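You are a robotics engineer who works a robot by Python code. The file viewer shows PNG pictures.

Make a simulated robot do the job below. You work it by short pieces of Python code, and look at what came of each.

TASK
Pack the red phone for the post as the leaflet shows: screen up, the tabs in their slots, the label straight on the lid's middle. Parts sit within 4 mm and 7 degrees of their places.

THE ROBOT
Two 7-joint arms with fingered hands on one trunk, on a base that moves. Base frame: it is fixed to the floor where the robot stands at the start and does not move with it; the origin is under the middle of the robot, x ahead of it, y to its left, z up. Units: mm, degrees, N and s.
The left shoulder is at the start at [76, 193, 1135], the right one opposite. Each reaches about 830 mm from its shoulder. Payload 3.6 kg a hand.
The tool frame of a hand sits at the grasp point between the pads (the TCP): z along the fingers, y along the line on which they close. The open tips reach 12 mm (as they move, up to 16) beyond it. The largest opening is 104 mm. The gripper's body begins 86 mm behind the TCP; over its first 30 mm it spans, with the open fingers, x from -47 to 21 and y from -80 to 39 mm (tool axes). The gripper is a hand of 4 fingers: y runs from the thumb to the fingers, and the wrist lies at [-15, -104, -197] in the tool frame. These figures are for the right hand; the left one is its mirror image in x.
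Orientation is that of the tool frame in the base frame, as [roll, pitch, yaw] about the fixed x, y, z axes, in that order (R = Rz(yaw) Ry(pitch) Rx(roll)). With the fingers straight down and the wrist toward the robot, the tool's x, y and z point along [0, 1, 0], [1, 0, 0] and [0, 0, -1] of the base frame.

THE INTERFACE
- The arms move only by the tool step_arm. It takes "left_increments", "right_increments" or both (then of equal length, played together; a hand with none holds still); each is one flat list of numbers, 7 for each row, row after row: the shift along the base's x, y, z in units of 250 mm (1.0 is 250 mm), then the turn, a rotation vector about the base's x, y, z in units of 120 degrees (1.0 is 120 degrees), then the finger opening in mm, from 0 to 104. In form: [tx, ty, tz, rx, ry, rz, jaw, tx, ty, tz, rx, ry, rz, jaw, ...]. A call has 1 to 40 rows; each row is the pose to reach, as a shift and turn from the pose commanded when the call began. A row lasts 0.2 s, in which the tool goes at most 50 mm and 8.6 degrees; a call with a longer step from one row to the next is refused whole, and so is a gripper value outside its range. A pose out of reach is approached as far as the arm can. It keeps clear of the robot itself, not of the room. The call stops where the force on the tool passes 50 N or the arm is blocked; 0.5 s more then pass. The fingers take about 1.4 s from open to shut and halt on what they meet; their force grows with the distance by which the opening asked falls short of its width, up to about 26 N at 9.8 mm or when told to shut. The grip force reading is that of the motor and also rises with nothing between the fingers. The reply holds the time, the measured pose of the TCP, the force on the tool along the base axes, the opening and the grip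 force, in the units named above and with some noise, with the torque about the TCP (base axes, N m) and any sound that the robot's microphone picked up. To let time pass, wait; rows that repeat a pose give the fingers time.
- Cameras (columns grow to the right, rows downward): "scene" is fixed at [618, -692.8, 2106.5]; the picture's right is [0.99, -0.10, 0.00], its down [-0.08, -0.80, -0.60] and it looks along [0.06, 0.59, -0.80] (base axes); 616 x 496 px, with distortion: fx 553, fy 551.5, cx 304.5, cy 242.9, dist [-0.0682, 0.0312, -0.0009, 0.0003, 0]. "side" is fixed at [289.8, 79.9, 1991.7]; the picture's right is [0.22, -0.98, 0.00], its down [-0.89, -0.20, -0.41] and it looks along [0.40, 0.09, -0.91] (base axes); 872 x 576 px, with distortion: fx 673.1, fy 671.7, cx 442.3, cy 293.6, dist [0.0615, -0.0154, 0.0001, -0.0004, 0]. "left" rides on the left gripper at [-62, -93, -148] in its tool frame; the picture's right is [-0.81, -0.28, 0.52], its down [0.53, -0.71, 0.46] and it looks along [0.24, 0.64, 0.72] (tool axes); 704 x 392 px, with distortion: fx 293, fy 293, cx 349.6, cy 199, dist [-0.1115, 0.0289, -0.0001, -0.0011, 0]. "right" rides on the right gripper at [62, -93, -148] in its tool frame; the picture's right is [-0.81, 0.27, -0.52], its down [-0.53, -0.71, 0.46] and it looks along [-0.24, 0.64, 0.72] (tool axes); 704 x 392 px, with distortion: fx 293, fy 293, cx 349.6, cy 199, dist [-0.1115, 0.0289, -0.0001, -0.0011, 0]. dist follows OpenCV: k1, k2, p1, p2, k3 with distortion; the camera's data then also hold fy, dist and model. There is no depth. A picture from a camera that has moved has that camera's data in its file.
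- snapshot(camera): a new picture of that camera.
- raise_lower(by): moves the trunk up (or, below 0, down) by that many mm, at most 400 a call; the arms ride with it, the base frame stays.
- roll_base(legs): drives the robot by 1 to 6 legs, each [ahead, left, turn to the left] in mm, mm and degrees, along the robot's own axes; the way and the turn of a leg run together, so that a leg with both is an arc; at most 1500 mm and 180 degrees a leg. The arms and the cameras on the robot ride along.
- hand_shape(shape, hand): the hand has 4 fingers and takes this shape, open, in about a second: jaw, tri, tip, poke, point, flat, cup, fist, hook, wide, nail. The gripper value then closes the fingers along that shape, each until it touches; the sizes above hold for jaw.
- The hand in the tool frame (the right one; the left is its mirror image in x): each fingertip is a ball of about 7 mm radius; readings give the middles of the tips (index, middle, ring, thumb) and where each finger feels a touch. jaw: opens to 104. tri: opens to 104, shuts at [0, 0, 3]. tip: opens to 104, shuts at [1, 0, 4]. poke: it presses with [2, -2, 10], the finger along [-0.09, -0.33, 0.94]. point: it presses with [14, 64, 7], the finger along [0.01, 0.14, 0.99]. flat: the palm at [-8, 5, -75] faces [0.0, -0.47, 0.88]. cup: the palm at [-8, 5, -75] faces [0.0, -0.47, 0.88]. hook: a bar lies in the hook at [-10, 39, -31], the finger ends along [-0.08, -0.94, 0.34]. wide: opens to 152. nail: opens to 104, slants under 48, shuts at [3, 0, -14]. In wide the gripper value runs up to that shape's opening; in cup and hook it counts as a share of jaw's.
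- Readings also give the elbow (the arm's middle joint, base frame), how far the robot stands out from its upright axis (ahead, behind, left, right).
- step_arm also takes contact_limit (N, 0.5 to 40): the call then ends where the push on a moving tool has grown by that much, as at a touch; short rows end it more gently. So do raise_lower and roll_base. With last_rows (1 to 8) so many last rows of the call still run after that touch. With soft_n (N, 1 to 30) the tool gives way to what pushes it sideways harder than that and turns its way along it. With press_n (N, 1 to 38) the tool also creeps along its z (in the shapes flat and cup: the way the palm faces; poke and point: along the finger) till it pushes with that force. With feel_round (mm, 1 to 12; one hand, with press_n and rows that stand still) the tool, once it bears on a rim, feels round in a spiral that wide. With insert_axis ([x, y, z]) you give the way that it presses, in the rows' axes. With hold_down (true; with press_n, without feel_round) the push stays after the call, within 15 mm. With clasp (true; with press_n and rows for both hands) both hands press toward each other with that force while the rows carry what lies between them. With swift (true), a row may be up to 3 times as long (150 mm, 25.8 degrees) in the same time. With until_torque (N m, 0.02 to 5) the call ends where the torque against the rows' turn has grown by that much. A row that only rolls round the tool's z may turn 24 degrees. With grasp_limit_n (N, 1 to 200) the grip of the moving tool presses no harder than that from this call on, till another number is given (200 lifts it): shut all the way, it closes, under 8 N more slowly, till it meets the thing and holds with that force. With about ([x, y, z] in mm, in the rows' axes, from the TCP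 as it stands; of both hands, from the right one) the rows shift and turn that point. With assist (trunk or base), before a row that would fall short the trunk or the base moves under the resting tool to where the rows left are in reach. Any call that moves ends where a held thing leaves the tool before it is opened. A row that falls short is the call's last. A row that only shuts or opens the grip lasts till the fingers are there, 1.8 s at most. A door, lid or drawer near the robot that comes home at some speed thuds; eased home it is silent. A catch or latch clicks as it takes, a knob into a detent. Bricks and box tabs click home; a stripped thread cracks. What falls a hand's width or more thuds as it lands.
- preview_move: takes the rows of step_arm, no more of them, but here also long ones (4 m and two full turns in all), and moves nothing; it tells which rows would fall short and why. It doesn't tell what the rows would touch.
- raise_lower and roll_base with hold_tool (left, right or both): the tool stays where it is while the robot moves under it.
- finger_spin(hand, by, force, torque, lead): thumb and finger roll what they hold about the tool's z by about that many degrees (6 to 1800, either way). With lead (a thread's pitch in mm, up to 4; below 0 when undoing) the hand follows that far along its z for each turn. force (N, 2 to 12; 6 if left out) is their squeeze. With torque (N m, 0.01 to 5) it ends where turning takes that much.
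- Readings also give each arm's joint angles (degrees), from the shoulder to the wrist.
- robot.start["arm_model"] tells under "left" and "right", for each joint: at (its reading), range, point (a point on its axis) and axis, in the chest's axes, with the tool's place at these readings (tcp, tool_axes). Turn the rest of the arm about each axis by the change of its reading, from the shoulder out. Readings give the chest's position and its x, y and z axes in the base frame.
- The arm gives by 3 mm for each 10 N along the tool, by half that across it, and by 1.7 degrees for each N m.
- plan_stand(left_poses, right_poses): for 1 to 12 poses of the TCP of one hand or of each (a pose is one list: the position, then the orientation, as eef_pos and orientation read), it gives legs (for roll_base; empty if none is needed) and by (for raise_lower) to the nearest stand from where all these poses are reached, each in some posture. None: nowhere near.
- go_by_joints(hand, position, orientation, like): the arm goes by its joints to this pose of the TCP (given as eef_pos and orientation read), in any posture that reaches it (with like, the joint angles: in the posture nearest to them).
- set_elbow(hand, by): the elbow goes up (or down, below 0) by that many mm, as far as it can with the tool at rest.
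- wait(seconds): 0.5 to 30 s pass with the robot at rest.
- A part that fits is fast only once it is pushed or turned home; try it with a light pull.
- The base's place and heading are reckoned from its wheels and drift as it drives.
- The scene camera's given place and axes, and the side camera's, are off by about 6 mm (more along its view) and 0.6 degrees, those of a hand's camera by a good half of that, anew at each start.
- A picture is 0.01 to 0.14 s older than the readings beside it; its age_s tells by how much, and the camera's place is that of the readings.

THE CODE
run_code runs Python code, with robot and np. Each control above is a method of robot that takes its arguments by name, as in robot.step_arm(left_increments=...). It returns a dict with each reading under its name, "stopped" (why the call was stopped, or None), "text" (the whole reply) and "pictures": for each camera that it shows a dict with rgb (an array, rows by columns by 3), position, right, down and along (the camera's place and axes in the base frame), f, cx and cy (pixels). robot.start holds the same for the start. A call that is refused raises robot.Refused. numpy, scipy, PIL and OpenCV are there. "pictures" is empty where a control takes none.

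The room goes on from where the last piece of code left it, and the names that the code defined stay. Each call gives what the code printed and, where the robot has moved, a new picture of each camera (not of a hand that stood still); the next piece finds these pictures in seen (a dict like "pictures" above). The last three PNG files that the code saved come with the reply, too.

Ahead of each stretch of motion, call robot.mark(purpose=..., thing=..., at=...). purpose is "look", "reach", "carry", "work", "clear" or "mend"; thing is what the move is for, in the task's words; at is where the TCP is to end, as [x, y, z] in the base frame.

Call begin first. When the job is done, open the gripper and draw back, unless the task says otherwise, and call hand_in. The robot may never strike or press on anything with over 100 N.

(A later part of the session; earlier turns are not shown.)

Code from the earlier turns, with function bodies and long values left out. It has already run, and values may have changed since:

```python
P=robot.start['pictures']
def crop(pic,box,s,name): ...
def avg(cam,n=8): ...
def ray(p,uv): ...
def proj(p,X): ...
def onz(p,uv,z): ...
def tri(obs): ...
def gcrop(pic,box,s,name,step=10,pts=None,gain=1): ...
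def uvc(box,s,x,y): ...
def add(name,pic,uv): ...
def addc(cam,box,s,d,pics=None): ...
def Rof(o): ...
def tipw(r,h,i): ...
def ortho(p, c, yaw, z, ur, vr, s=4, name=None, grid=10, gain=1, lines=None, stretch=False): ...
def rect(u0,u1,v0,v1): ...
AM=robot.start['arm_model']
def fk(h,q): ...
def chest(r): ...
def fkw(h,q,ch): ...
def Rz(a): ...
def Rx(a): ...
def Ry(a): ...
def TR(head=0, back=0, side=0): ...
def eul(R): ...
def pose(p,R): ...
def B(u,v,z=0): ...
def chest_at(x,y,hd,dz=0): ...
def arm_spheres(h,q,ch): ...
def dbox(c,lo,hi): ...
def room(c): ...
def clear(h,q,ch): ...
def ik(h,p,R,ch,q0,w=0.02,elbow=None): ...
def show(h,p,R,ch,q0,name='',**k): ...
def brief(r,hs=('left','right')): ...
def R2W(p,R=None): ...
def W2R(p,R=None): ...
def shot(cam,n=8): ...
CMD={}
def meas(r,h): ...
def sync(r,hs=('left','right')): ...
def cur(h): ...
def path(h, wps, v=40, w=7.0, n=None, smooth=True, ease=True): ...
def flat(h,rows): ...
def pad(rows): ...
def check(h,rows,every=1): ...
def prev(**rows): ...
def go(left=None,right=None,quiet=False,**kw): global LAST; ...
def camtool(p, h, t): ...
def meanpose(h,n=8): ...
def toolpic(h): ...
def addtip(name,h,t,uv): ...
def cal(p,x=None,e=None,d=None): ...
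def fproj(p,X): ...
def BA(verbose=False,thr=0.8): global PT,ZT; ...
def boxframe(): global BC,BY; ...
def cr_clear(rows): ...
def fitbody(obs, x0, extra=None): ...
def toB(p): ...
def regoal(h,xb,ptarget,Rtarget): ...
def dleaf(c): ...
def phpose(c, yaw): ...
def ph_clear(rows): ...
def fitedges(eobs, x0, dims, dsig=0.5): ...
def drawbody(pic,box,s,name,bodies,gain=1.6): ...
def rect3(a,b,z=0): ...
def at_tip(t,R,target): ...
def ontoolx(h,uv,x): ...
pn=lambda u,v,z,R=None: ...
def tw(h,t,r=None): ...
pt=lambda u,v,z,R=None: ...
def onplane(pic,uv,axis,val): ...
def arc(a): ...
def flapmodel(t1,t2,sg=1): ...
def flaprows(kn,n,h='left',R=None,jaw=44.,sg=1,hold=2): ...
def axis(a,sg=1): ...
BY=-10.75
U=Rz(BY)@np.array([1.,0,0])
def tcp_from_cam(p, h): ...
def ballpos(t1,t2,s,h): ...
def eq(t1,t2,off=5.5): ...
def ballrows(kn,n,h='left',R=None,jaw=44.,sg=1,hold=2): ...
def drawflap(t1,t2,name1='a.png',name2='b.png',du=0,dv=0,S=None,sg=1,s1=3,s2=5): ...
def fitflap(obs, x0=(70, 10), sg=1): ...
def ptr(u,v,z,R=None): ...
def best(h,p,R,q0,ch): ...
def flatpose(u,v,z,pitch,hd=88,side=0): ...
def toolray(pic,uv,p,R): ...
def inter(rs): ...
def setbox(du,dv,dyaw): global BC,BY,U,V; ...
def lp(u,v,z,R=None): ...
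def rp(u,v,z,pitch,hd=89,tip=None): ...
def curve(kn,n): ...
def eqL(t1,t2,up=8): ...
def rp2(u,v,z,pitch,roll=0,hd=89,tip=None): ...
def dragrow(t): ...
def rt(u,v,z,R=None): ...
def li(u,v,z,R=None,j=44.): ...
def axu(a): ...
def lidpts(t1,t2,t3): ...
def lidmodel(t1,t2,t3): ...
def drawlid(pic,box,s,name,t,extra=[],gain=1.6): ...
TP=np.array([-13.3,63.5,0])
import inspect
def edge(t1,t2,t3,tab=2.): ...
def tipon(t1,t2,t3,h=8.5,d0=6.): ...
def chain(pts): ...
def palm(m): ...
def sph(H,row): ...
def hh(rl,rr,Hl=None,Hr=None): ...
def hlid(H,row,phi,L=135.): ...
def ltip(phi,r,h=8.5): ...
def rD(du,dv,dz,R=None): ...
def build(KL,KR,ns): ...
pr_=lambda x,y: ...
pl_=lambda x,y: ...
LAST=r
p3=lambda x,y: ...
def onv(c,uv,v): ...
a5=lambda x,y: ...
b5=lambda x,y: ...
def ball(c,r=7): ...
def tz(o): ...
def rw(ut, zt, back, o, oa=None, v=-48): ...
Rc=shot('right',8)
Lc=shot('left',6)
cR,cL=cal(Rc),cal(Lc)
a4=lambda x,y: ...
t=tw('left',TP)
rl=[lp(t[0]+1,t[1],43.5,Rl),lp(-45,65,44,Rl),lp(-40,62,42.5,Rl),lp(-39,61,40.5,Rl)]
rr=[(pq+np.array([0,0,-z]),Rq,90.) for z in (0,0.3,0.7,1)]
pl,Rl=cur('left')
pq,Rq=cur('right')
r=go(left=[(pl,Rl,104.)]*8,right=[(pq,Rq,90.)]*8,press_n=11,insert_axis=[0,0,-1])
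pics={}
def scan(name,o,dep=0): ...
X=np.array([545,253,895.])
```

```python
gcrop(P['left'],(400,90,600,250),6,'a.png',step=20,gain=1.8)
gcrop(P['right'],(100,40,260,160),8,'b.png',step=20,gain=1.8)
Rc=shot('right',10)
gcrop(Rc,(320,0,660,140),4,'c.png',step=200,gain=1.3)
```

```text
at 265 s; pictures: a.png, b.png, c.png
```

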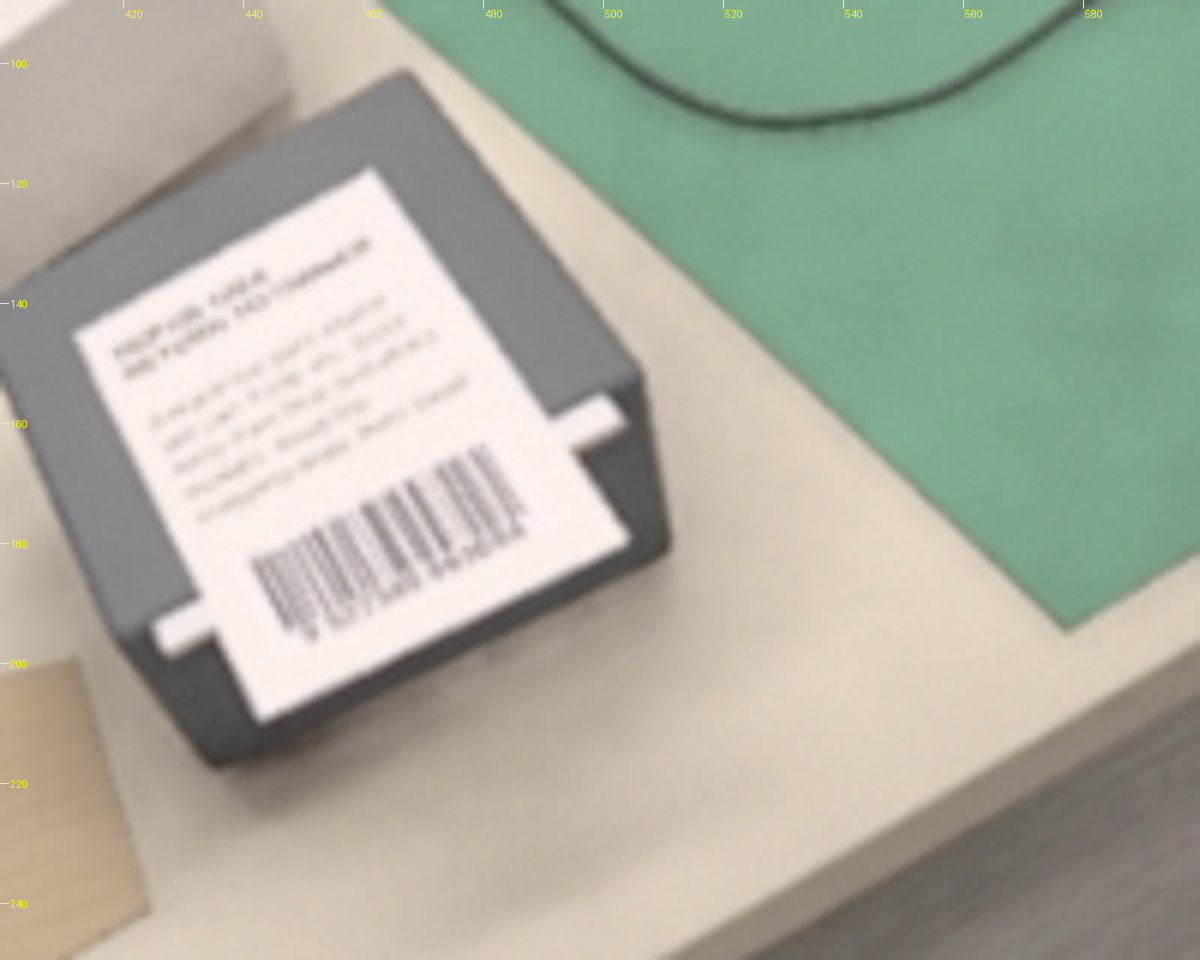

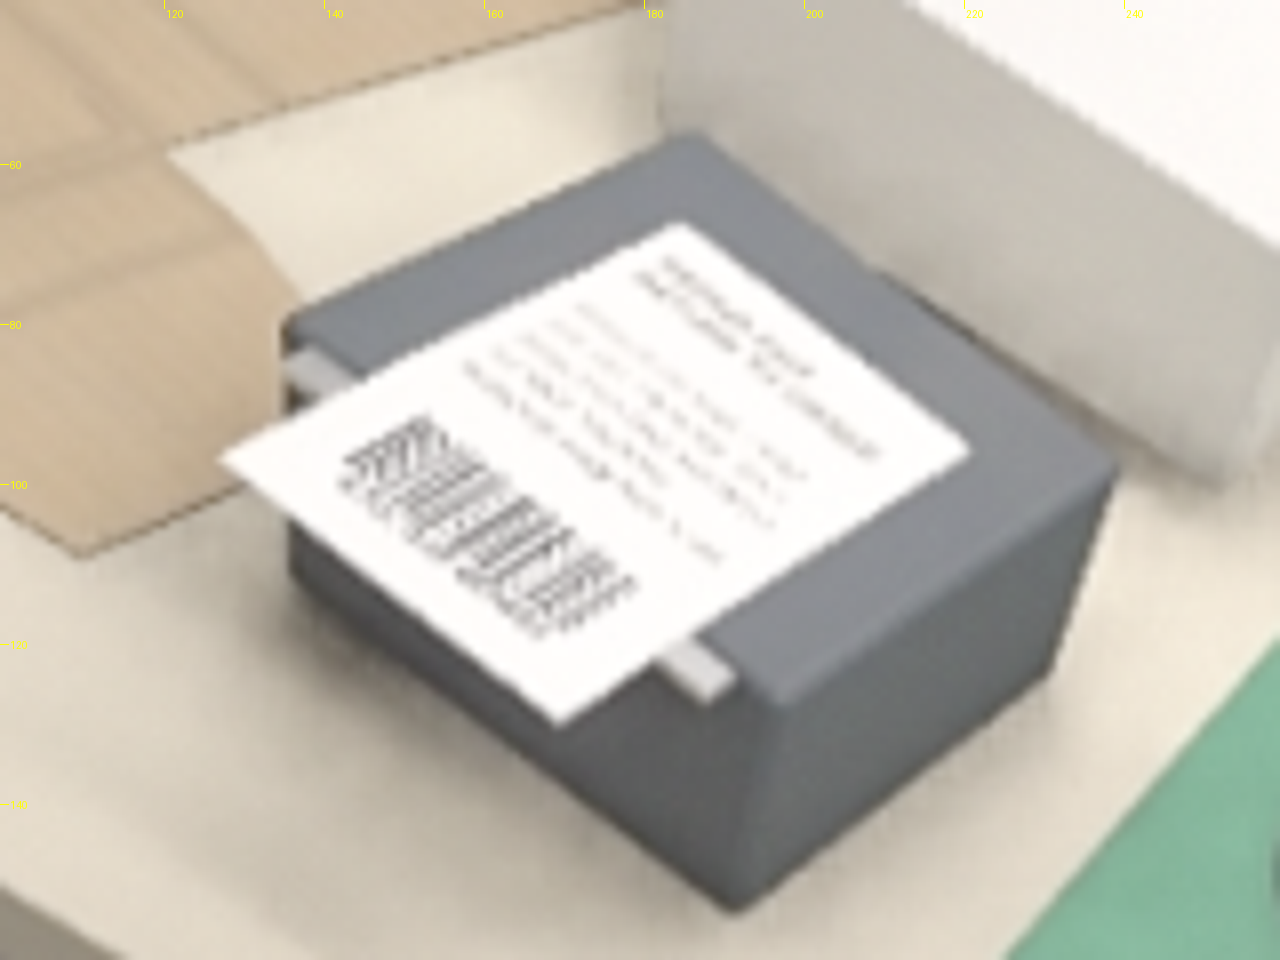

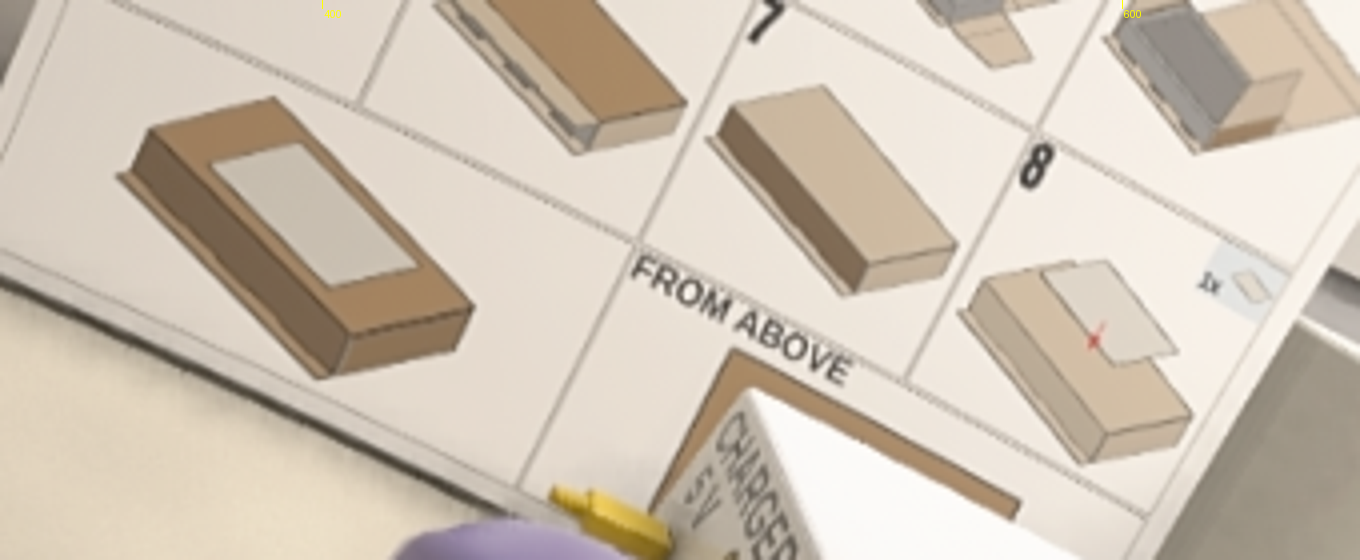

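```python
PL=dict(P['left']); PL['cam']='left'; PL['ep']=0; PR=dict(P['right']); PR['cam']='right'; PR['ep']=0
cl,cr=cal(PL),cal(PR)
la=lambda x,y:(400+x/6-.5,90+y/6-.5); rb=lambda x,y:(100+x/8-.5,40+y/8-.5)
for k,(a,b) in {'nl':((260,724),(218,459)),'nr':((632,541),(559,727)),'fr':((372,166),(973,453)),'fl':((72,335),(681,220)),'barR_front':((627,425),(708,704)),'barR_back':((605,394),(737,680)),'barL_front':((170,656),(284,368)),'prFR':((642,372),(782,705)),'prFL':((120,636),(283,322)),'prFRb':((671,550),(735,915))}.items():
    print(k,tri([(cl,la(*a)),(cr,rb(*b))]))
print({k:np.round(v,2).tolist() for k,v in AM['right'].items()})
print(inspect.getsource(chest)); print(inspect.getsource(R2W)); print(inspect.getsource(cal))
```

```text
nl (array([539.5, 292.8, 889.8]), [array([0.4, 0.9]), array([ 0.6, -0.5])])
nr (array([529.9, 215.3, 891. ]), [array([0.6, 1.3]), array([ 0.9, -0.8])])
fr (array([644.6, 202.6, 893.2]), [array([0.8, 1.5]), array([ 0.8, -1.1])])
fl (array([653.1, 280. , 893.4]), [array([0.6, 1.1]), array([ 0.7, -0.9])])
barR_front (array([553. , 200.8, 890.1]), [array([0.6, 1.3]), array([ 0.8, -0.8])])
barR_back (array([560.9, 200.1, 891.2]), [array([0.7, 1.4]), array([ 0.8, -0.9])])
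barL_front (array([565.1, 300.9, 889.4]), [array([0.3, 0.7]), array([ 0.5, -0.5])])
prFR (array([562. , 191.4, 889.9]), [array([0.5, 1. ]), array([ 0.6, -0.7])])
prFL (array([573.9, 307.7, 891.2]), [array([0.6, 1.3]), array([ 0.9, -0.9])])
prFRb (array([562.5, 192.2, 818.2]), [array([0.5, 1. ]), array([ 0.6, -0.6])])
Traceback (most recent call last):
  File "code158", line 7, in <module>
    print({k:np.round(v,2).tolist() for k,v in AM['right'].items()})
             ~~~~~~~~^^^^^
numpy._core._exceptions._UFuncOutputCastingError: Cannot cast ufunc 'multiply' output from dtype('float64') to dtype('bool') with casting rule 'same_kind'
at 265 s; pictures: none, as the robot has not moved
```

```python
def RP(head,pitch,roll=0):
    # fingers point along head, pitched down; thumb on top
    return Rz(head)@Ry(pitch)@Rx(roll)@np.array([[0,0,1.],[-1,0,0],[0,-1,0]])
print(RP(0,0), np.linalg.det(RP(0,0)))
LH=-6.6; Lnear=np.array([534.2,253.8,893.]); Lax=Rz(LH)@[1,0,0]
pick=(Lnear+12*Lax,RP(LH,0))
Rpl=RP(BY+90,20); place=(B(0,57.5,31)-103*Rpl[:,2],Rpl)
Lhold=lp(0,45,39,TR(BY-25,0,0))
ch0=chest(LAST); base0=np.array([254.7,184.6,0])
def chat(dx,dy,dh): return Rz(dh)@(ch0[0]-base0)+base0+[dx,dy,0],Rz(dh)@ch0[1]
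rng=np.random.default_rng(0)
def margin(h,q): rg=np.array(AM[h]['range']); return np.minimum(q-rg[:,0],rg[:,1]-q).min()
for dx,dy,dh in [(-200,0,0),(-260,0,0),(-200,80,0),(-260,80,0),(-200,80,20),(-260,120,0),(-200,140,0),(-260,40,20)]:
    ch=chat(dx,dy,dh); out=[]
    for q0 in ([60,10,-60,100,20,60,-70],[60,10,-60,100,-150,-60,100],[40,10,-30,100,60,60,0],[40,10,-30,100,-60,-60,0]):
        q,e=best('right',*pick,np.array(q0,float),ch); q2,e2=best('right',*place,q,ch)
        print((dx,dy,dh),q.round(0),round(e,1),round(margin('right',q)),'|',q2.round(0),round(e2,1),round(margin('right',q2)),clear('right',q2,ch)[0])
    ql,el=best('left',Lhold[0],Lhold[1],np.array([48,65,-12,97,65,-70,5.]),ch); print('    left',ql.round(0),round(el,1),clear('left',ql,ch)[0])
```

```text
[[ 0.  0.  1.]
 [-1.  0.  0.]
 [ 0. -1.  0.]] 1.0
(-200, 0, 0) [  50.   -9.  -58.  109.  -36.  -99. -128.] 0.0 14 | [ 128.   -8. -120.   77.   90.  -26. -171.] 59.6 1 (37, 'h3', 'printer')
(-200, 0, 0) [ 123.   -7. -119.  109. -139.   95.  132.] 0.0 16 | [110. -11. -89.  48. -80.  58. -38.] 0.0 12 (41, 'h3', 'printer')
(-200, 0, 0) [ 47. -11. -56. 109. 141.  97.  49.] 0.0 12 | [ 49. -22. -47.  90. 163.  74. -29.] 154.0 1 (20, 'h3', 'table')
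(-200, 0, 0) [  50.   -9.  -58.  109.  -36.  -99. -128.] 0.0 14 | [ 128.   -8. -120.   77.   90.  -26. -171.] 59.6 1 (37, 'h3', 'printer')
    left [ 39.  67.  -2. 100.  77. -65. -15.] 0.0 (44, 'el', 'wall')
(-260, 0, 0) [  65.   -4.  -61.   99.  -21.  -98. -118.] 0.0 17 | [ 127.  -10. -124.   68.   90.  -22. -171.] 83.4 1 (36, 'h3', 'printer')
(-260, 0, 0) [ 122.   -3. -117.   99. -142.   88.  123.] 0.0 20 | [111. -22. -90.  19. -69.  60. -57.] 14.4 1 (35, 'h3', 'printer')
(-260, 0, 0) [ 54. -11. -51.  99. 147.  92.  49.] 0.0 12 | [ 57. -22. -44.  79. 163.  66. -26.] 170.7 1 (14, 'h3', 'table')
(-260, 0, 0) [  65.   -4.  -61.   99.  -21.  -98. -118.] 0.0 17 | [ 127.  -10. -124.   68.   90.  -22. -171.] 83.4 1 (36, 'h3', 'printer')
    left [ 60.  58. -14.  86.  72. -70. -20.] 0.0 (57, 'ball', 'wall')
(-200, 80, 0) [  41.   -2.  -48.  122.  -35.  -95. -139.] 0.0 20 | [ 135.    2. -128.   89.   90.  -18. -171.] 55.9 1 (40, 'h2', 'printer')
(-200, 80, 0) [ 130.    4. -127.  122. -143.   92.  139.] 0.0 20 | [104.   5. -79.  68. -91.  64. -34.] 0.0 28 (41, 'h3', 'printer')
(-200, 80, 0) [ 39.  -4. -46. 122. 143.  93.  38.] 0.0 19 | [ 48. -22. -38.  99. 163.  89. -44.] 143.1 1 (37, 'h3', 'table')
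(-200, 80, 0) [  41.   -2.  -48.  122.  -35.  -95. -139.] 0.0 20 | [ 135.    2. -128.   89.   90.  -18. -171.] 55.9 1 (40, 'h2', 'printer')
    left [ 45.  64. -12. 111.  67. -66.   1.] 0.0 (-27, 'el', 'wall')
(-260, 80, 0) [  52.    0.  -46.  112.  -26.  -93. -134.] 0.0 22 | [ 133.   -1. -131.   80.   90.  -15. -171.] 78.1 1 (39, 'h2', 'printer')
(-260, 80, 0) [ 129.    7. -125.  112. -144.   84.  129.] 0.0 20 | [111.  -5. -88.  40. -73.  63. -54.] 0.0 18 (41, 'h3', 'printer')
(-260, 80, 0) [ 46.  -6. -40. 112. 149.  88.  38.] 0.0 15 | [ 55. -22. -35.  88. 163.  82. -42.] 159.0 1 (33, 'h3', 'table')
(-260, 80, 0) [  52.    0.  -46.  112.  -26.  -93. -134.] 0.0 22 | [ 133.   -1. -131.   80.   90.  -15. -171.] 78.1 1 (39, 'h2', 'printer')
    left [ 61.  54. -19.  97.  64. -71.  -6.] 0.0 (4, 'el', 'wall')
(-200, 80, 20) [  27.   -0.  -28.  136.  -42.  -93. -145.] 0.0 8 | [ 142.   26. -138.  102.   90.  -16. -171.] 34.2 1 (42, 'h3', 'printer')
(-200, 80, 20) [ 130.   24. -133.  136. -144.  102.  148.] 0.0 8 | [108.  37. -87.  92. -89.  54. -20.] 0.0 52 (41, 'h3', 'printer')
(-200, 80, 20) [ 27.  -0. -28. 136. 138.  93.  35.] 0.0 8 | [ 92. -22.  42.  57. 163. 114. -87.] 70.6 1 (36, 'h3', 'printer')
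(-200, 80, 20) [  27.   -0.  -28.  136.  -42.  -93. -145.] 0.0 8 | [ 142.   26. -138.  102.   90.  -16. -171.] 34.2 1 (42, 'h3', 'printer')
    left [ 74.  33. -34.  96.  57. -78.  -8.] 0.0 (18, 'el', 'wall')
(-260, 120, 0) [  47.    3.  -40.  118.  -24.  -90. -140.] 0.0 25 | [ 137.    2. -136.   85.   90.   -9. -171.] 77.3 1 (39, 'h2', 'printer')
(-260, 120, 0) [ 129.   15. -127.  118. -148.   83.  128.] 0.0 16 | [104.   2. -73.  50. -88.  69. -51.] 0.0 25 (41, 'h3', 'printer')
(-260, 120, 0) [ 42.  -5. -33. 118. 151.  86.  31.] 0.0 13 | [ 56. -22. -29.  91. 163.  89. -50.] 153.7 1 (43, 'h3', 'table')
(-260, 120, 0) [  48.    3.  -40.  118.  -24.  -90. -140.] 0.0 25 | [ 137.    2. -136.   85.   90.   -9. -171.] 77.3 1 (39, 'h2', 'printer')
    left [ 62.  51. -22. 101.  59. -73.   0.] 0.0 (-24, 'el', 'wall')
(-200, 140, 0) [  35.    2.  -38.  130.  -31.  -90. -147.] 0.0 14 | [ 141.    6. -138.   97.   90.   -8. -171.] 56.0 1 (39, 'h2', 'printer')
(-200, 140, 0) [ 130.   15. -130.  130. -150.   92.  136.] 0.0 14 | [103.  15. -79.  77. -89.  65. -35.] 0.0 38 (41, 'h3', 'printer')
(-200, 140, 0) [ 32.  -2. -35. 130. 147.  88.  29.] 0.0 14 | [ 49. -22. -31. 104. 163. 100. -55.] 136.7 1 (50, 'h3', 'table')
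(-200, 140, 0) [  35.    2.  -38.  130.  -31.  -90. -147.] 0.0 14 | [ 141.    6. -138.   97.   90.   -8. -171.] 56.0 1 (39, 'h2', 'printer')
    left [ 51.  57. -18. 117.  58. -72.  10.] 0.0 (-66, 'el', 'wall')
(-260, 40, 20) [  40.   -0.  -27.  122.  -37.  -93. -141.] 0.0 22 | [ 136.   21. -133.   89.   90.  -19. -171.] 55.4 1 (40, 'h2', 'printer')
(-260, 40, 20) [ 128.   24. -127.  122. -144.   94.  136.] 0.0 20 | [104.  24. -77.  68. -88.  62. -34.] 0.0 47 (41, 'h3', 'printer')
(-260, 40, 20) [ 39.  -2. -26. 122. 142.  92.  38.] 0.0 21 | [ 97. -22.  45.  46. 163. 100. -81.] 32.6 1 (42, 'h3', 'printer')
(-260, 40, 20) [  40.   -0.  -27.  122.  -37.  -94. -141.] 0.0 21 | [ 136.   21. -133.   89.   90.  -19. -171.] 55.4 1 (40, 'h2', 'printer')
    left [ 83.  27. -34.  74.  59. -75. -21.] 0.0 (60, 'ball', 'wall')
at 265 s; pictures: none, as the robot has not moved
```

```python
RK=TR(LH-90,0,15); pk=Lnear+12*Lax
pq,Rq=cur('right'); pl,Rl=cur('left')
up=np.array([0,0,1.])
rr=[(pq+2*up,Rq,112.),(pq+6*up,Rq,124.),(pq+20*up,Rq,124.),(pq+45*up,Rq,124.)]
save=[x.copy() if hasattr(x,'copy') else x for x in CMD['right']]
CMD['right']=[*W2R(rr[-1][0],rr[-1][1]),124.]
rr+=path('right',[(B(-8,-85,112),TR(BY-22,3,15),115.),(pk+45*up,RK,104.)],v=35,w=7.5,ease=True)
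CMD['right']=save
RL3=TR(BY-35,-8,0)
rl=[(pl+4*up,Rl,104.),(pl+15*up,Rl,104.)]
save=[x.copy() if hasattr(x,'copy') else x for x in CMD['left']]
CMD['left']=[*W2R(rl[-1][0],rl[-1][1]),104.]
rl+=path('left',[lp(-5,70,120,RL3)],v=16)
CMD['left']=save
print(len(rr),len(rl))
prev(left=rl,right=rr+[(pk+z*up,RK,90.) for z in (25,5)])
```

```text
19 8
left rows 21 min clearance (27, 'ball', 'wall') max ik err 0.0 end q [-12.  59.  68. 122.  95. -93. -26.] elbow [ 247.  658. 1025.]
right rows 21 min clearance (40, 'ball', 'printer') max ik err 10.6 end q [ 130.  -19. -104.  106.  -73.  109.   44.] elbow [ 614.  116. 1174.]
right hand would fall short: row 8, 9, 10, 11, 12, 13, 14, 15, 16, 17, 18, 19, 20, 21 (row 8: the arm would meet the other arm; short by 10.0 mm and 4.0 degrees; another posture of the arm reaches the last pose; with assist the robot looks for a place from which the rows are in reach)
left fingertips at the last pose, as now bent (base frame): [[600.0, 572.0, 935.0], [565.0, 624.0, 1004.0], [572.0, 638.0, 1009.0], [576.0, 583.0, 967.0]]
right fingertips at the last pose, as now bent (base frame): [[545.0, 192.0, 894.0], [530.0, 196.0, 888.0], [514.0, 198.0, 886.0], [554.0, 310.0, 893.0]]
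at 265 s; pictures: scene, side
```

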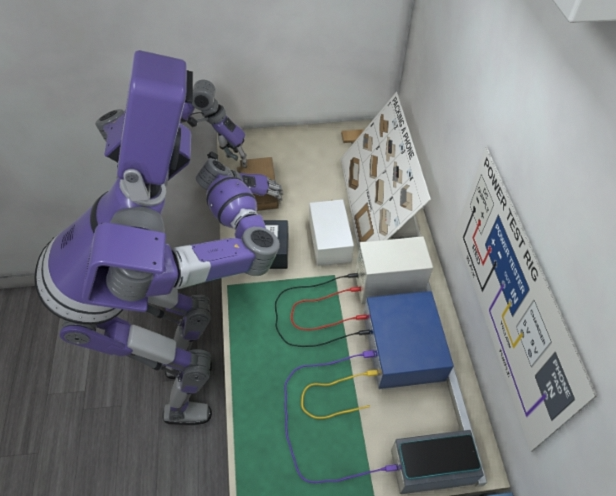

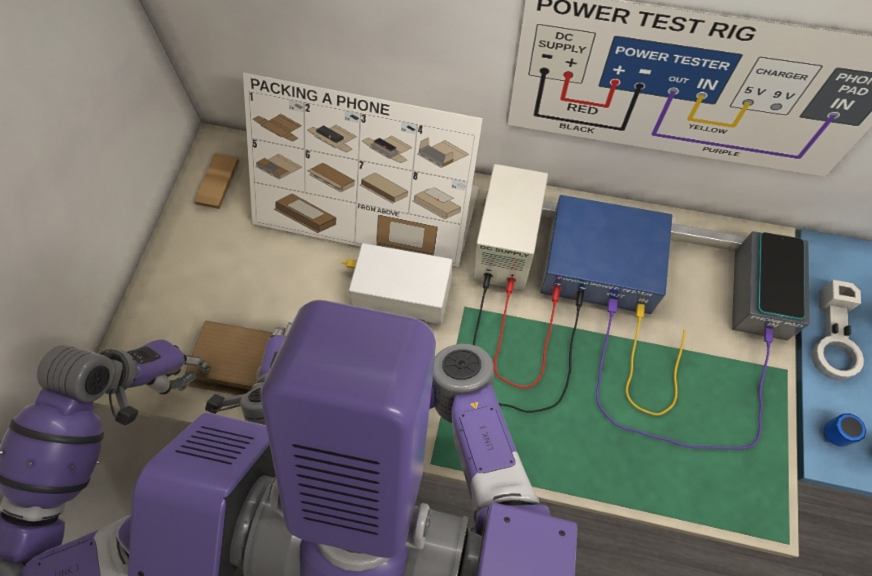

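```python
def pathfrom(h,row,wps,**kw):
    save=CMD[h]; CMD[h]=[*W2R(row[0],row[1]),row[2]]
    try: return path(h,wps,**kw)
    finally: CMD[h]=save
sh=np.array([331,378,1134.])
for side in (5,0,-8):
    RK=TR(LH-90,0,side)
    rr=[(pq+2*up,Rq,112.),(pq+6*up,Rq,124.),(pq+20*up,Rq,124.),(pq+42*up+3*U,Rq,124.)]
    rr+=pathfrom('right',rr[-1],[(B(15,-95,108),TR(BY-18,0,10),115.),(pk+40*up,RK,104.)],v=35,w=7.5)
    rows=rr+[(pk+z*up,RK,90.) for z in (20,5)]
    print(side,[round(np.linalg.norm(p+R@[-15,-104,-197]-sh)) for p,R,j in rows])
    prev(left=rl,right=rows)
    print('place only'); prev(left=rl,right=path('right',[(B(0,-45.5,60),TR(BY,0,side),104.),(B(0,-45.5,42),TR(BY,0,side),104.)]))
```

```text
5 [195, 193, 185, 176, 173, 172, 176, 175, 171, 167, 165, 165, 166, 169, 173, 178, 184, 193, 196, 198, 200]
left rows 21 min clearance (27, 'ball', 'wall') max ik err 0.0 end q [-12.  59.  68. 122.  95. -93. -26.] elbow [ 247.  658. 1025.]
right rows 21 min clearance (40, 'ball', 'printer') max ik err 0.0 end q [ 127.  -15. -102.  103.  -70.  109.   35.] elbow [ 623.   96. 1164.]
every row is in reach
left fingertips at the last pose, as now bent (base frame): [[600.0, 572.0, 935.0], [565.0, 624.0, 1004.0], [572.0, 638.0, 1009.0], [576.0, 583.0, 967.0]]
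right fingertips at the last pose, as now bent (base frame): [[545.0, 192.0, 893.0], [529.0, 196.0, 889.0], [513.0, 198.0, 891.0], [554.0, 310.0, 892.0]]
place only
left rows 8 min clearance (27, 'ball', 'wall') max ik err 0.0 end q [-12.  59.  68. 122.  95. -93. -26.] elbow [ 247.  658. 1025.]
right rows 8 min clearance (61, 'ball', 'printer') max ik err 6.2 end q [  97.  -22.  -90.   91. -150.  104.  -76.] elbow [ 585.  134. 1022.]
every row is in reach
left fingertips at the last pose, as now bent (base frame): [[600.0, 572.0, 935.0], [565.0, 624.0, 1004.0], [572.0, 638.0, 1009.0], [576.0, 583.0, 967.0]]
right fingertips at the last pose, as now bent (base frame): [[671.0, 463.0, 858.0], [669.0, 446.0, 854.0], [670.0, 430.0, 856.0], [553.0, 456.0, 857.0]]
0 [195, 193, 185, 176, 173, 172, 176, 176, 173, 171, 171, 172, 175, 179, 185, 192, 200, 209, 213, 215, 217]
left rows 21 min clearance (27, 'ball', 'wall') max ik err 0.0 end q [-12.  59.  68. 122.  95. -93. -26.] elbow [ 247.  658. 1025.]
right rows 21 min clearance (40, 'ball', 'printer') max ik err 0.0 end q [ 126.  -13. -101.  101.  -68.  109.   31.] elbow [ 626.   88. 1159.]
every row is in reach
left fingertips at the last pose, as now bent (base frame): [[600.0, 572.0, 935.0], [565.0, 624.0, 1004.0], [572.0, 638.0, 1009.0], [576.0, 583.0, 967.0]]
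right fingertips at the last pose, as now bent (base frame): [[545.0, 192.0, 892.0], [529.0, 196.0, 890.0], [513.0, 198.0, 893.0], [554.0, 310.0, 892.0]]
place only
left rows 8 min clearance (27, 'ball', 'wall') max ik err 0.0 end q [-12.  59.  68. 122.  95. -93. -26.] elbow [ 247.  658. 1025.]
right rows 8 min clearance (51, 'el', 'printer') max ik err 17.6 end q [  97.  -22.  -90.   91. -148.  105.  -79.] elbow [ 586.  134. 1026.]
right hand would fall short: row 3, 4, 5, 6, 7, 8 (row 3: joint 2 at its end (1 is at the shoulder); short by 8.0 mm and 6.0 degrees; no clear posture reaches the last pose from here; it does with the base 71.0 mm ahead and 71.0 to the left; it does with the tool turned by [10.0, 11.0, 0.0] degrees about the base axes; with assist the robot looks for a place from which the rows are in reach)
left fingertips at the last pose, as now bent (base frame): [[600.0, 572.0, 935.0], [565.0, 624.0, 1004.0], [572.0, 638.0, 1009.0], [576.0, 583.0, 967.0]]
right fingertips at the last pose, as now bent (base frame): [[671.0, 463.0, 857.0], [669.0, 446.0, 855.0], [670.0, 430.0, 858.0], [553.0, 456.0, 857.0]]
-8 [195, 193, 185, 176, 173, 172, 176, 178, 177, 178, 180, 184, 190, 197, 205, 214, 224, 236, 241, 242, 244]
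left rows 21 min clearance (27, 'ball', 'wall') max ik err 0.0 end q [-12.  59.  68. 122.  95. -93. -26.] elbow [ 247.  658. 1025.]
right rows 21 min clearance (40, 'ball', 'printer') max ik err 0.0 end q [ 125.  -11. -100.   98.  -65.  109.   23.] elbow [ 630.   77. 1153.]
every row is in reach
left fingertips at the last pose, as now bent (base frame): [[600.0, 572.0, 935.0], [565.0, 624.0, 1004.0], [572.0, 638.0, 1009.0], [576.0, 583.0, 967.0]]
right fingertips at the last pose, as now bent (base frame): [[545.0, 192.0, 892.0], [528.0, 196.0, 892.0], [513.0, 198.0, 897.0], [554.0, 310.0, 892.0]]
place only
left rows 8 min clearance (27, 'ball', 'wall') max ik err 0.0 end q [-12.  59.  68. 122.  95. -93. -26.] elbow [ 247.  658. 1025.]
right rows 8 min clearance (39, 'el', 'printer') max ik err 35.5 end q [  98.  -22.  -90.   90. -147.  107.  -83.] elbow [ 588.  134. 1029.]
right hand would fall short: row 3, 4, 5, 6, 7, 8 (row 3: joint 2 at its end (1 is at the shoulder); short by 12.0 mm and 6.0 degrees; no clear posture reaches the last pose from here; it does with the base 0.0 mm ahead and 100.0 to the left; it does with the tool turned by [15.0, 0.0, 0.0] degrees about the base axes; with assist the robot looks for a place from which the rows are in reach)
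left fingertips at the last pose, as now bent (base frame): [[600.0, 572.0, 935.0], [565.0, 624.0, 1004.0], [572.0, 638.0, 1009.0], [576.0, 583.0, 967.0]]
right fingertips at the last pose, as now bent (base frame): [[671.0, 462.0, 856.0], [669.0, 445.0, 857.0], [670.0, 430.0, 862.0], [553.0, 456.0, 857.0]]
at 265 s; pictures: scene, side
```

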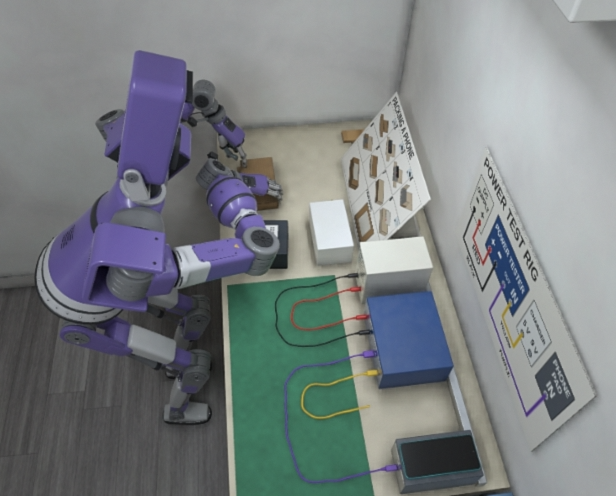

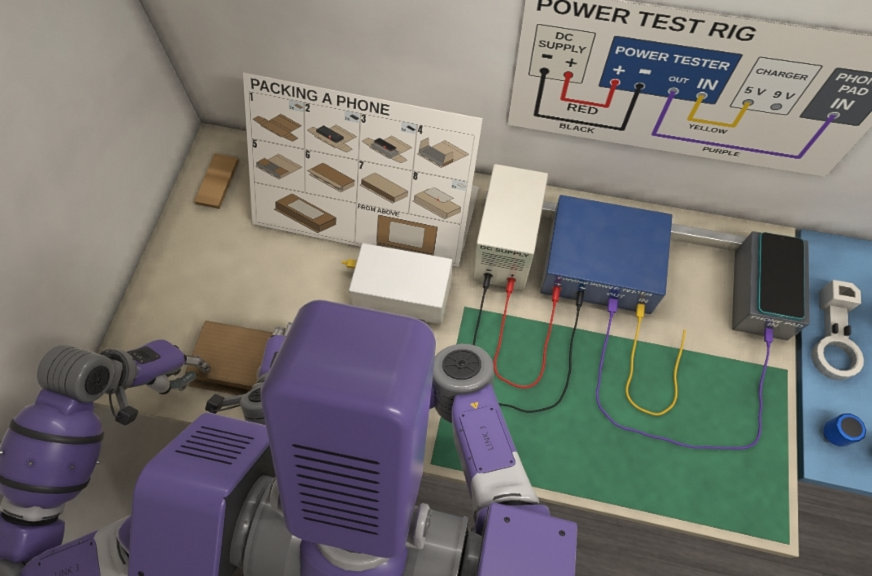

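```python
RK=TR(LH-90,0,9)
rr=[(pq+2*up,Rq,112.),(pq+6*up,Rq,124.),(pq+20*up,Rq,124.),(pq+42*up+3*U,Rq,124.)]
rr+=pathfrom('right',rr[-1],[(B(20,-95,106),TR(BY-18,0,9),115.),(pk+36*up,RK,104.)],v=35,w=7.5)
RL3=TR(BY-28,-8,0)
rl=[(pl+4*up,Rl,104.),(pl+15*up,Rl,104.)]; rl+=pathfrom('left',rl[-1],[lp(-5,68,120,RL3)],v=16)
prev(left=rl,right=rr+[(pk+z*up,RK,90.) for z in (20,5)])
print([ (toB(p).round()) for p,R,j in rr])
```

```text
left rows 21 min clearance (39, 'ball', 'wall') max ik err 0.0 end q [-13.  56.  69. 127.  92. -93. -18.] elbow [ 239.  653. 1019.]
right rows 21 min clearance (40, 'ball', 'printer') max ik err 0.0 end q [ 128.  -16. -102.  104.  -71.  109.   39.] elbow [ 620.  103. 1166.]
right hand would fall short: row 13, 14, 15, 16, 17, 18, 19, 20, 21 (row 13: the arm would meet the robot's body; short by 19.0 mm and 9.0 degrees; another posture of the arm reaches the last pose; with assist the robot looks for a place from which the rows are in reach)
left fingertips at the last pose, as now bent (base frame): [[600.0, 569.0, 935.0], [559.0, 618.0, 1004.0], [564.0, 632.0, 1009.0], [575.0, 578.0, 967.0]]
right fingertips at the last pose, as now bent (base frame): [[545.0, 192.0, 893.0], [529.0, 196.0, 889.0], [513.0, 198.0, 889.0], [554.0, 310.0, 892.0]]
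[array([ -4., -49.,  18.]), array([ -4., -49.,  22.]), array([ -4., -49.,  36.]), array([ -1., -49.,  58.]), array([  4., -59.,  68.]), array([ 10., -73.,  82.]), array([ 15., -88.,  97.]), array([  14., -102.,  104.]), array([   8., -116.,  106.]), array([   0., -130.,  107.]), array([  -8., -144.,  107.]), array([ -16., -157.,  107.]), array([ -23., -171.,  107.]), array([ -31., -184.,  107.]), array([ -39., -198.,  108.]), array([ -47., -212.,  108.]), array([ -54., -225.,  108.]), array([ -61., -237.,  108.]), array([ -66., -246.,  108.])]
at 265 s; pictures: scene, side
```

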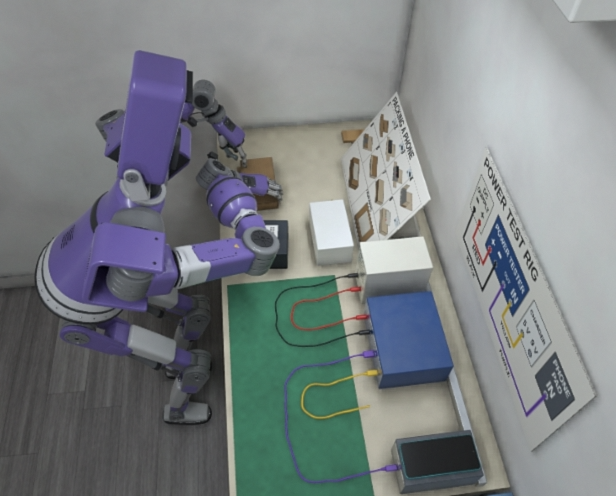

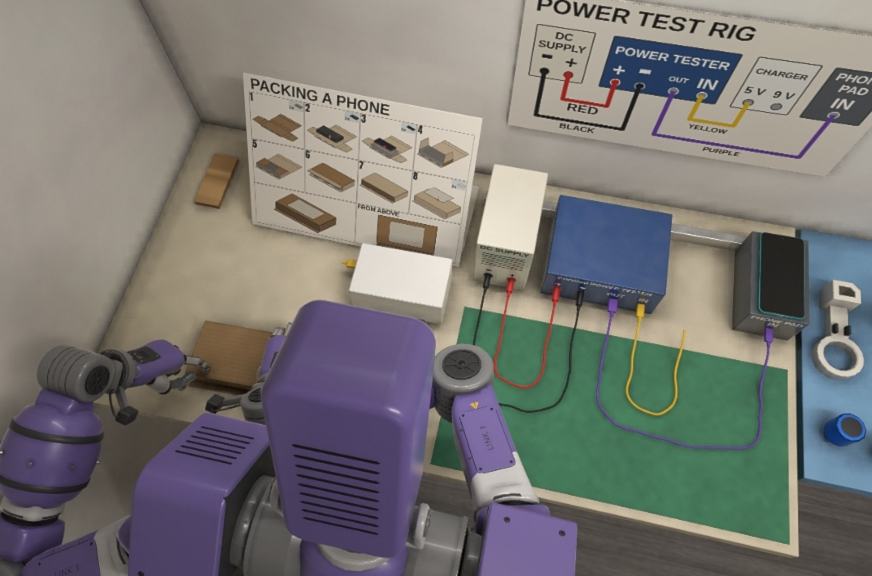

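```python
RK=TR(LH-90,0,4)
rr=[(pq+2*up,Rq,112.),(pq+6*up,Rq,124.),(pq+20*up,Rq,124.),(pq+42*up+3*U,Rq,124.)]
rr+=pathfrom('right',rr[-1],[(B(20,-95,104),TR(BY-18,0,6),115.),(pk+34*up,RK,104.)],v=35,w=7.5)
txt=robot.preview_move(**{h+'_increments':flat(h,v) for h,v in pad({'left':rl,'right':rr}).items()})['text']; print(txt)
if 'every row' in txt:
    robot.mark(purpose='clear',thing='box',at=[float(x) for x in W2R(rr[3][0],Rq)[0]])
    robot.mark(purpose='reach',thing='label',at=[float(x) for x in W2R(rr[-1][0],RK)[0]])
    r=go(left=rl,right=rr); sync(r)
    r=robot.hand_shape(shape='tip',hand='right'); LAST=r; CMD['right'][2]=104.; brief(r,['right'])
```

```text
right hand would fall short: row 12, 13, 14, 15, 16, 17, 18, 19 (row 12: the arm would meet the robot's body; short by 17.0 mm and 8.0 degrees; another posture of the arm reaches the last pose; with assist the robot looks for a place from which the rows are in reach)
left fingertips at the last pose, as now bent (base frame): [[600.0, 569.0, 935.0], [559.0, 618.0, 1004.0], [564.0, 632.0, 1009.0], [575.0, 578.0, 967.0]]
right fingertips at the last pose, as now bent (base frame): [[545.0, 192.0, 922.0], [529.0, 196.0, 919.0], [513.0, 198.0, 921.0], [554.0, 310.0, 921.0]]
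at 265 s; pictures: scene, side
```

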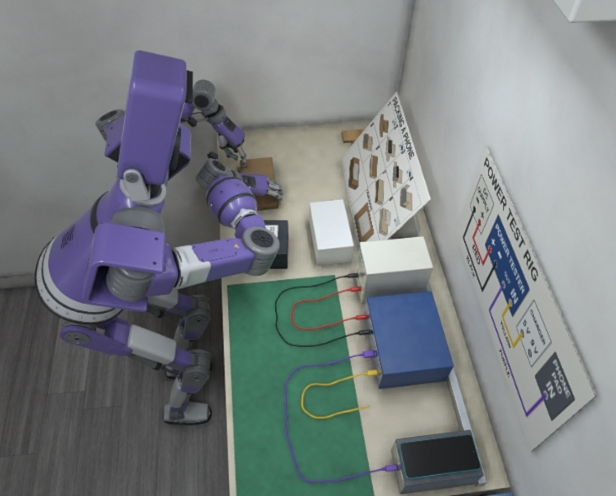

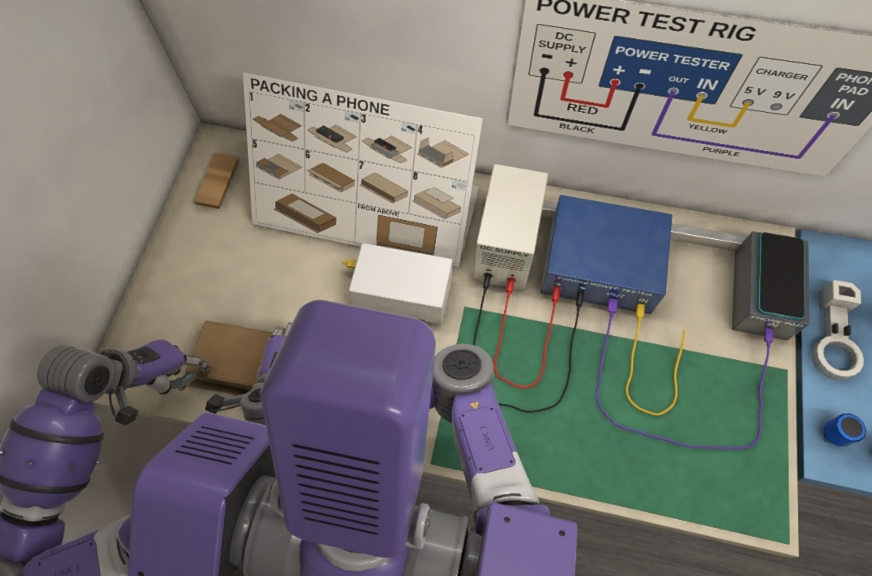

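```python
def pv(**rows):
    t=robot.preview_move(**{h+'_increments':flat(h,v) for h,v in pad(rows).items()})['text']; return [l for l in t.split('\n') if 'fingertips' not in l]
for dx in (0,-12,-25):
    o=np.array([dx,0,0.])
    rr=[(pq+2*up,Rq,112.),(pq+6*up,Rq,124.),(pq+20*up,Rq,124.),(pq+42*up+5*U,Rq,124.)]
    rr+=pathfrom('right',rr[-1],[(B(35,-95,102)+o,TR(BY-15,0,5),115.),(B(12,-185,105)+o,TR(BY-55,0,0),110.),(pk+32*up+o,RK,104.)],v=35,w=7.5)
    print(dx,len(rr),pv(left=rl,right=rr+[(pk+z*up+o,RK,90.) for z in (20,5)]))
```

```text
0 19 ['every row is in reach']
-12 19 ['every row is in reach']
-25 19 ['every row is in reach']
at 265 s; pictures: scene, side
```

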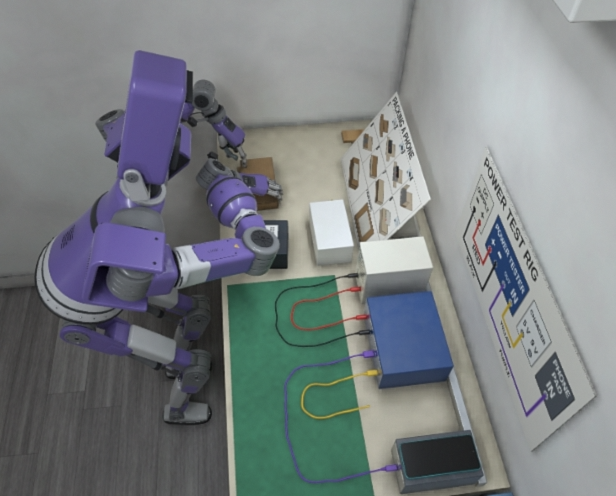

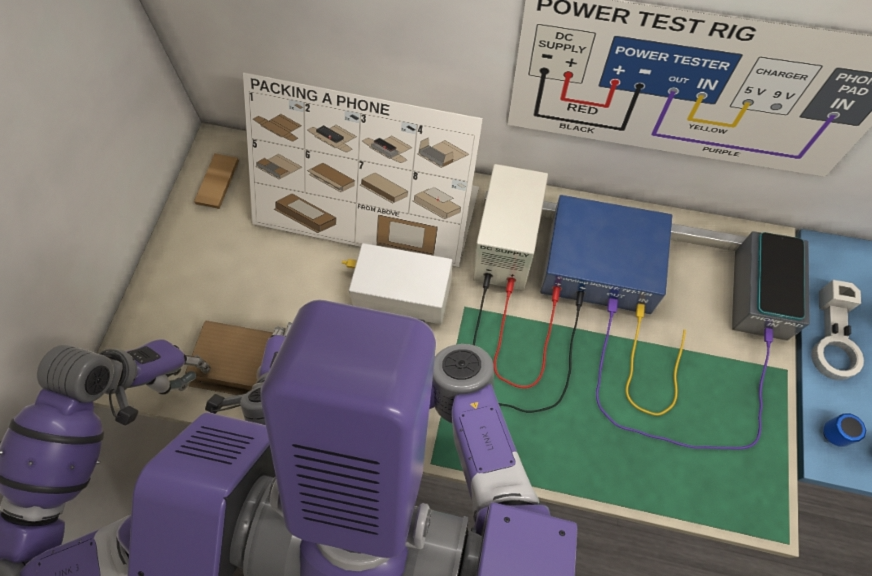

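```python
o=np.array([-8,0,0.])
rr=[(pq+2*up,Rq,112.),(pq+6*up,Rq,124.),(pq+20*up,Rq,124.),(pq+42*up+4*U,Rq,124.)]
rr+=pathfrom('right',rr[-1],[(B(35,-95,104)+o,TR(BY-15,0,5),115.),(B(12,-185,109)+o,TR(BY-55,0,0),110.),(pk+36*up,RK,104.)],v=35,w=7.5)
robot.mark(purpose='reach',thing='label',at=[float(x) for x in W2R(rr[-1][0],RK)[0]])
r=go(left=rl,right=rr); sync(r)
r=robot.hand_shape(shape='tip',hand='right'); LAST=r; CMD['right'][2]=104.; brief(r,['right'])
```

```text
t 269.7 stopped: None
left [552.2, 609.4, 944.9] [-170.6, 0.1, 63.0] F [-0.1, 0.5, -0.2] M [-0.02, 0.03, 0.0] w 0.0 gf 0.1 point 
   tips [[-14.1, 63.4, -0.8], [10.0, -7.4, -57.2], [24.3, -9.6, -63.4], [-18.7, 30.5, -27.1]] q [-12.8, 56.8, 68.3, 126.8, 90.7, -93.0, -17.7] el [239.7, 657.1, 1020.3]
right [547.4, 253.0, 924.7] [-179.7, -4.0, -6.5] F [0.4, -0.2, -0.6] M [0.0, -0.03, 0.0] w 99.3 gf 0.1 wide 
   tips [[6.1, 58.5, 1.8], [-10.9, 60.5, 2.4], [-26.8, 61.5, 0.3], [-0.1, -59.3, 1.0]] q [128.3, -13.2, -97.1, 103.6, -67.8, 112.5, 35.3] el [627.5, 90.3, 1170.4]
  | left joints allow a turn about the tool's z of: [180.0, -40.0]
  | right joints allow a turn about the tool's z of: [150.0, -20.0]
  | robot x, y, heading: [254.7, 184.6, -0.2]
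  | chest position: [314.3, 186.0, 1145.1]
  world left [552.96 607.78 944.9 ]
  world right [547.85 251.38 924.7 ]
t 270.6 stopped: None
right [547.5, 253.2, 924.6] [-179.7, -3.9, -6.4] F [0.3, -0.1, 0.1] M [0.0, -0.02, 0.02] w 89.8 gf 0.0 tip 
   tips [[0.5, 58.5, 2.2], [-8.9, -3.2, -42.9], [-25.0, -7.4, -51.9], [-0.1, -59.3, 1.0]] q [128.3, -13.3, -97.1, 103.5, -67.8, 112.6, 35.1] el [627.5, 90.3, 1170.4]
  | robot x, y, heading: [254.7, 184.6, -0.2]
  | chest position: [314.3, 185.9, 1145.1]
at 271 s; pictures: scene, right, left, side
```

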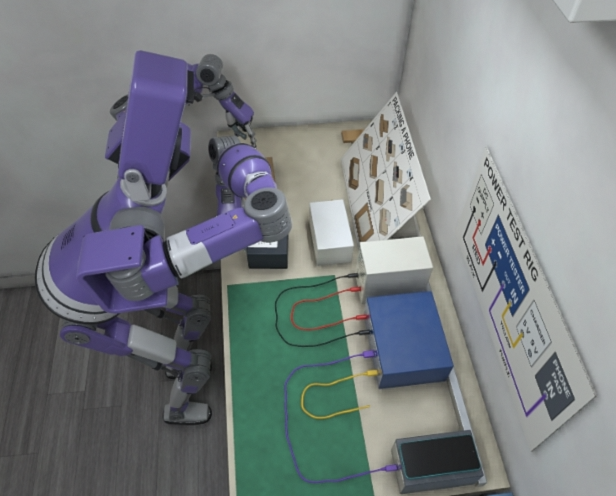

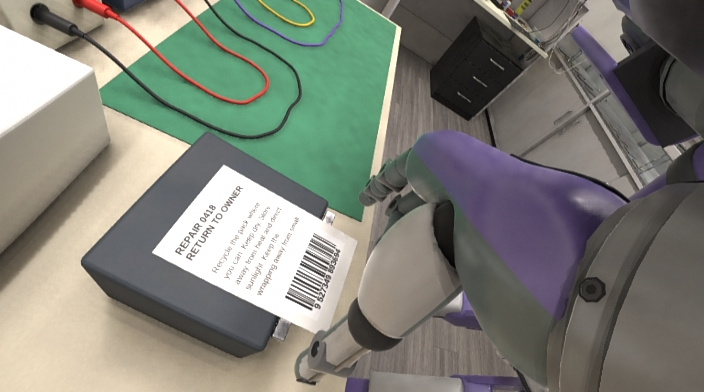

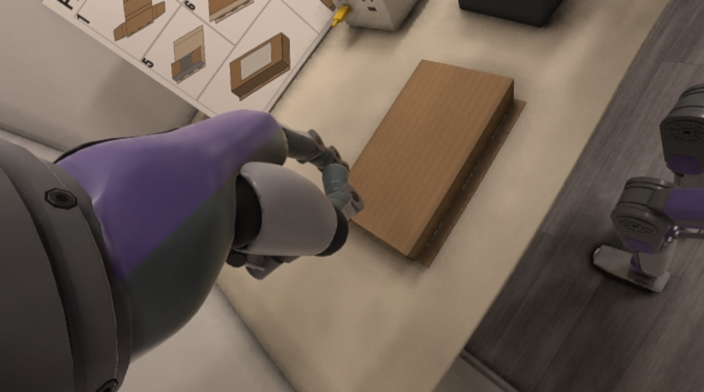

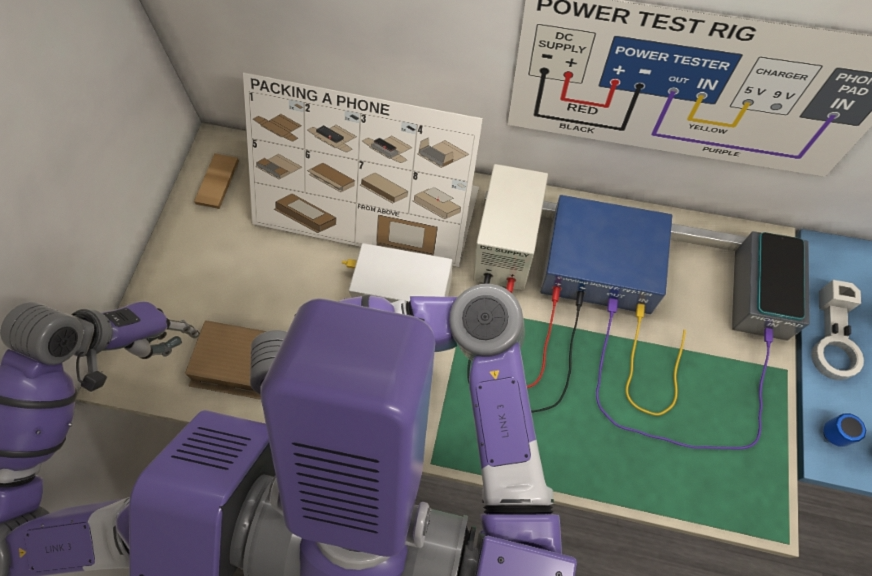

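```python
R1=shot('right',10); L1p=shot('left',10); Sc=shot('scene',8); S=shot('side',8)
gcrop(R1,(130,140,400,392),4,'a.png',step=20,gain=1.2)
gcrop(L1p,(330,40,550,280),4,'b.png',step=20,gain=1.8)
gcrop(Sc,(230,215,310,285),10,'c.png',step=10,gain=1.4)
```

```text
at 279 s; pictures: a.png, b.png, c.png
```

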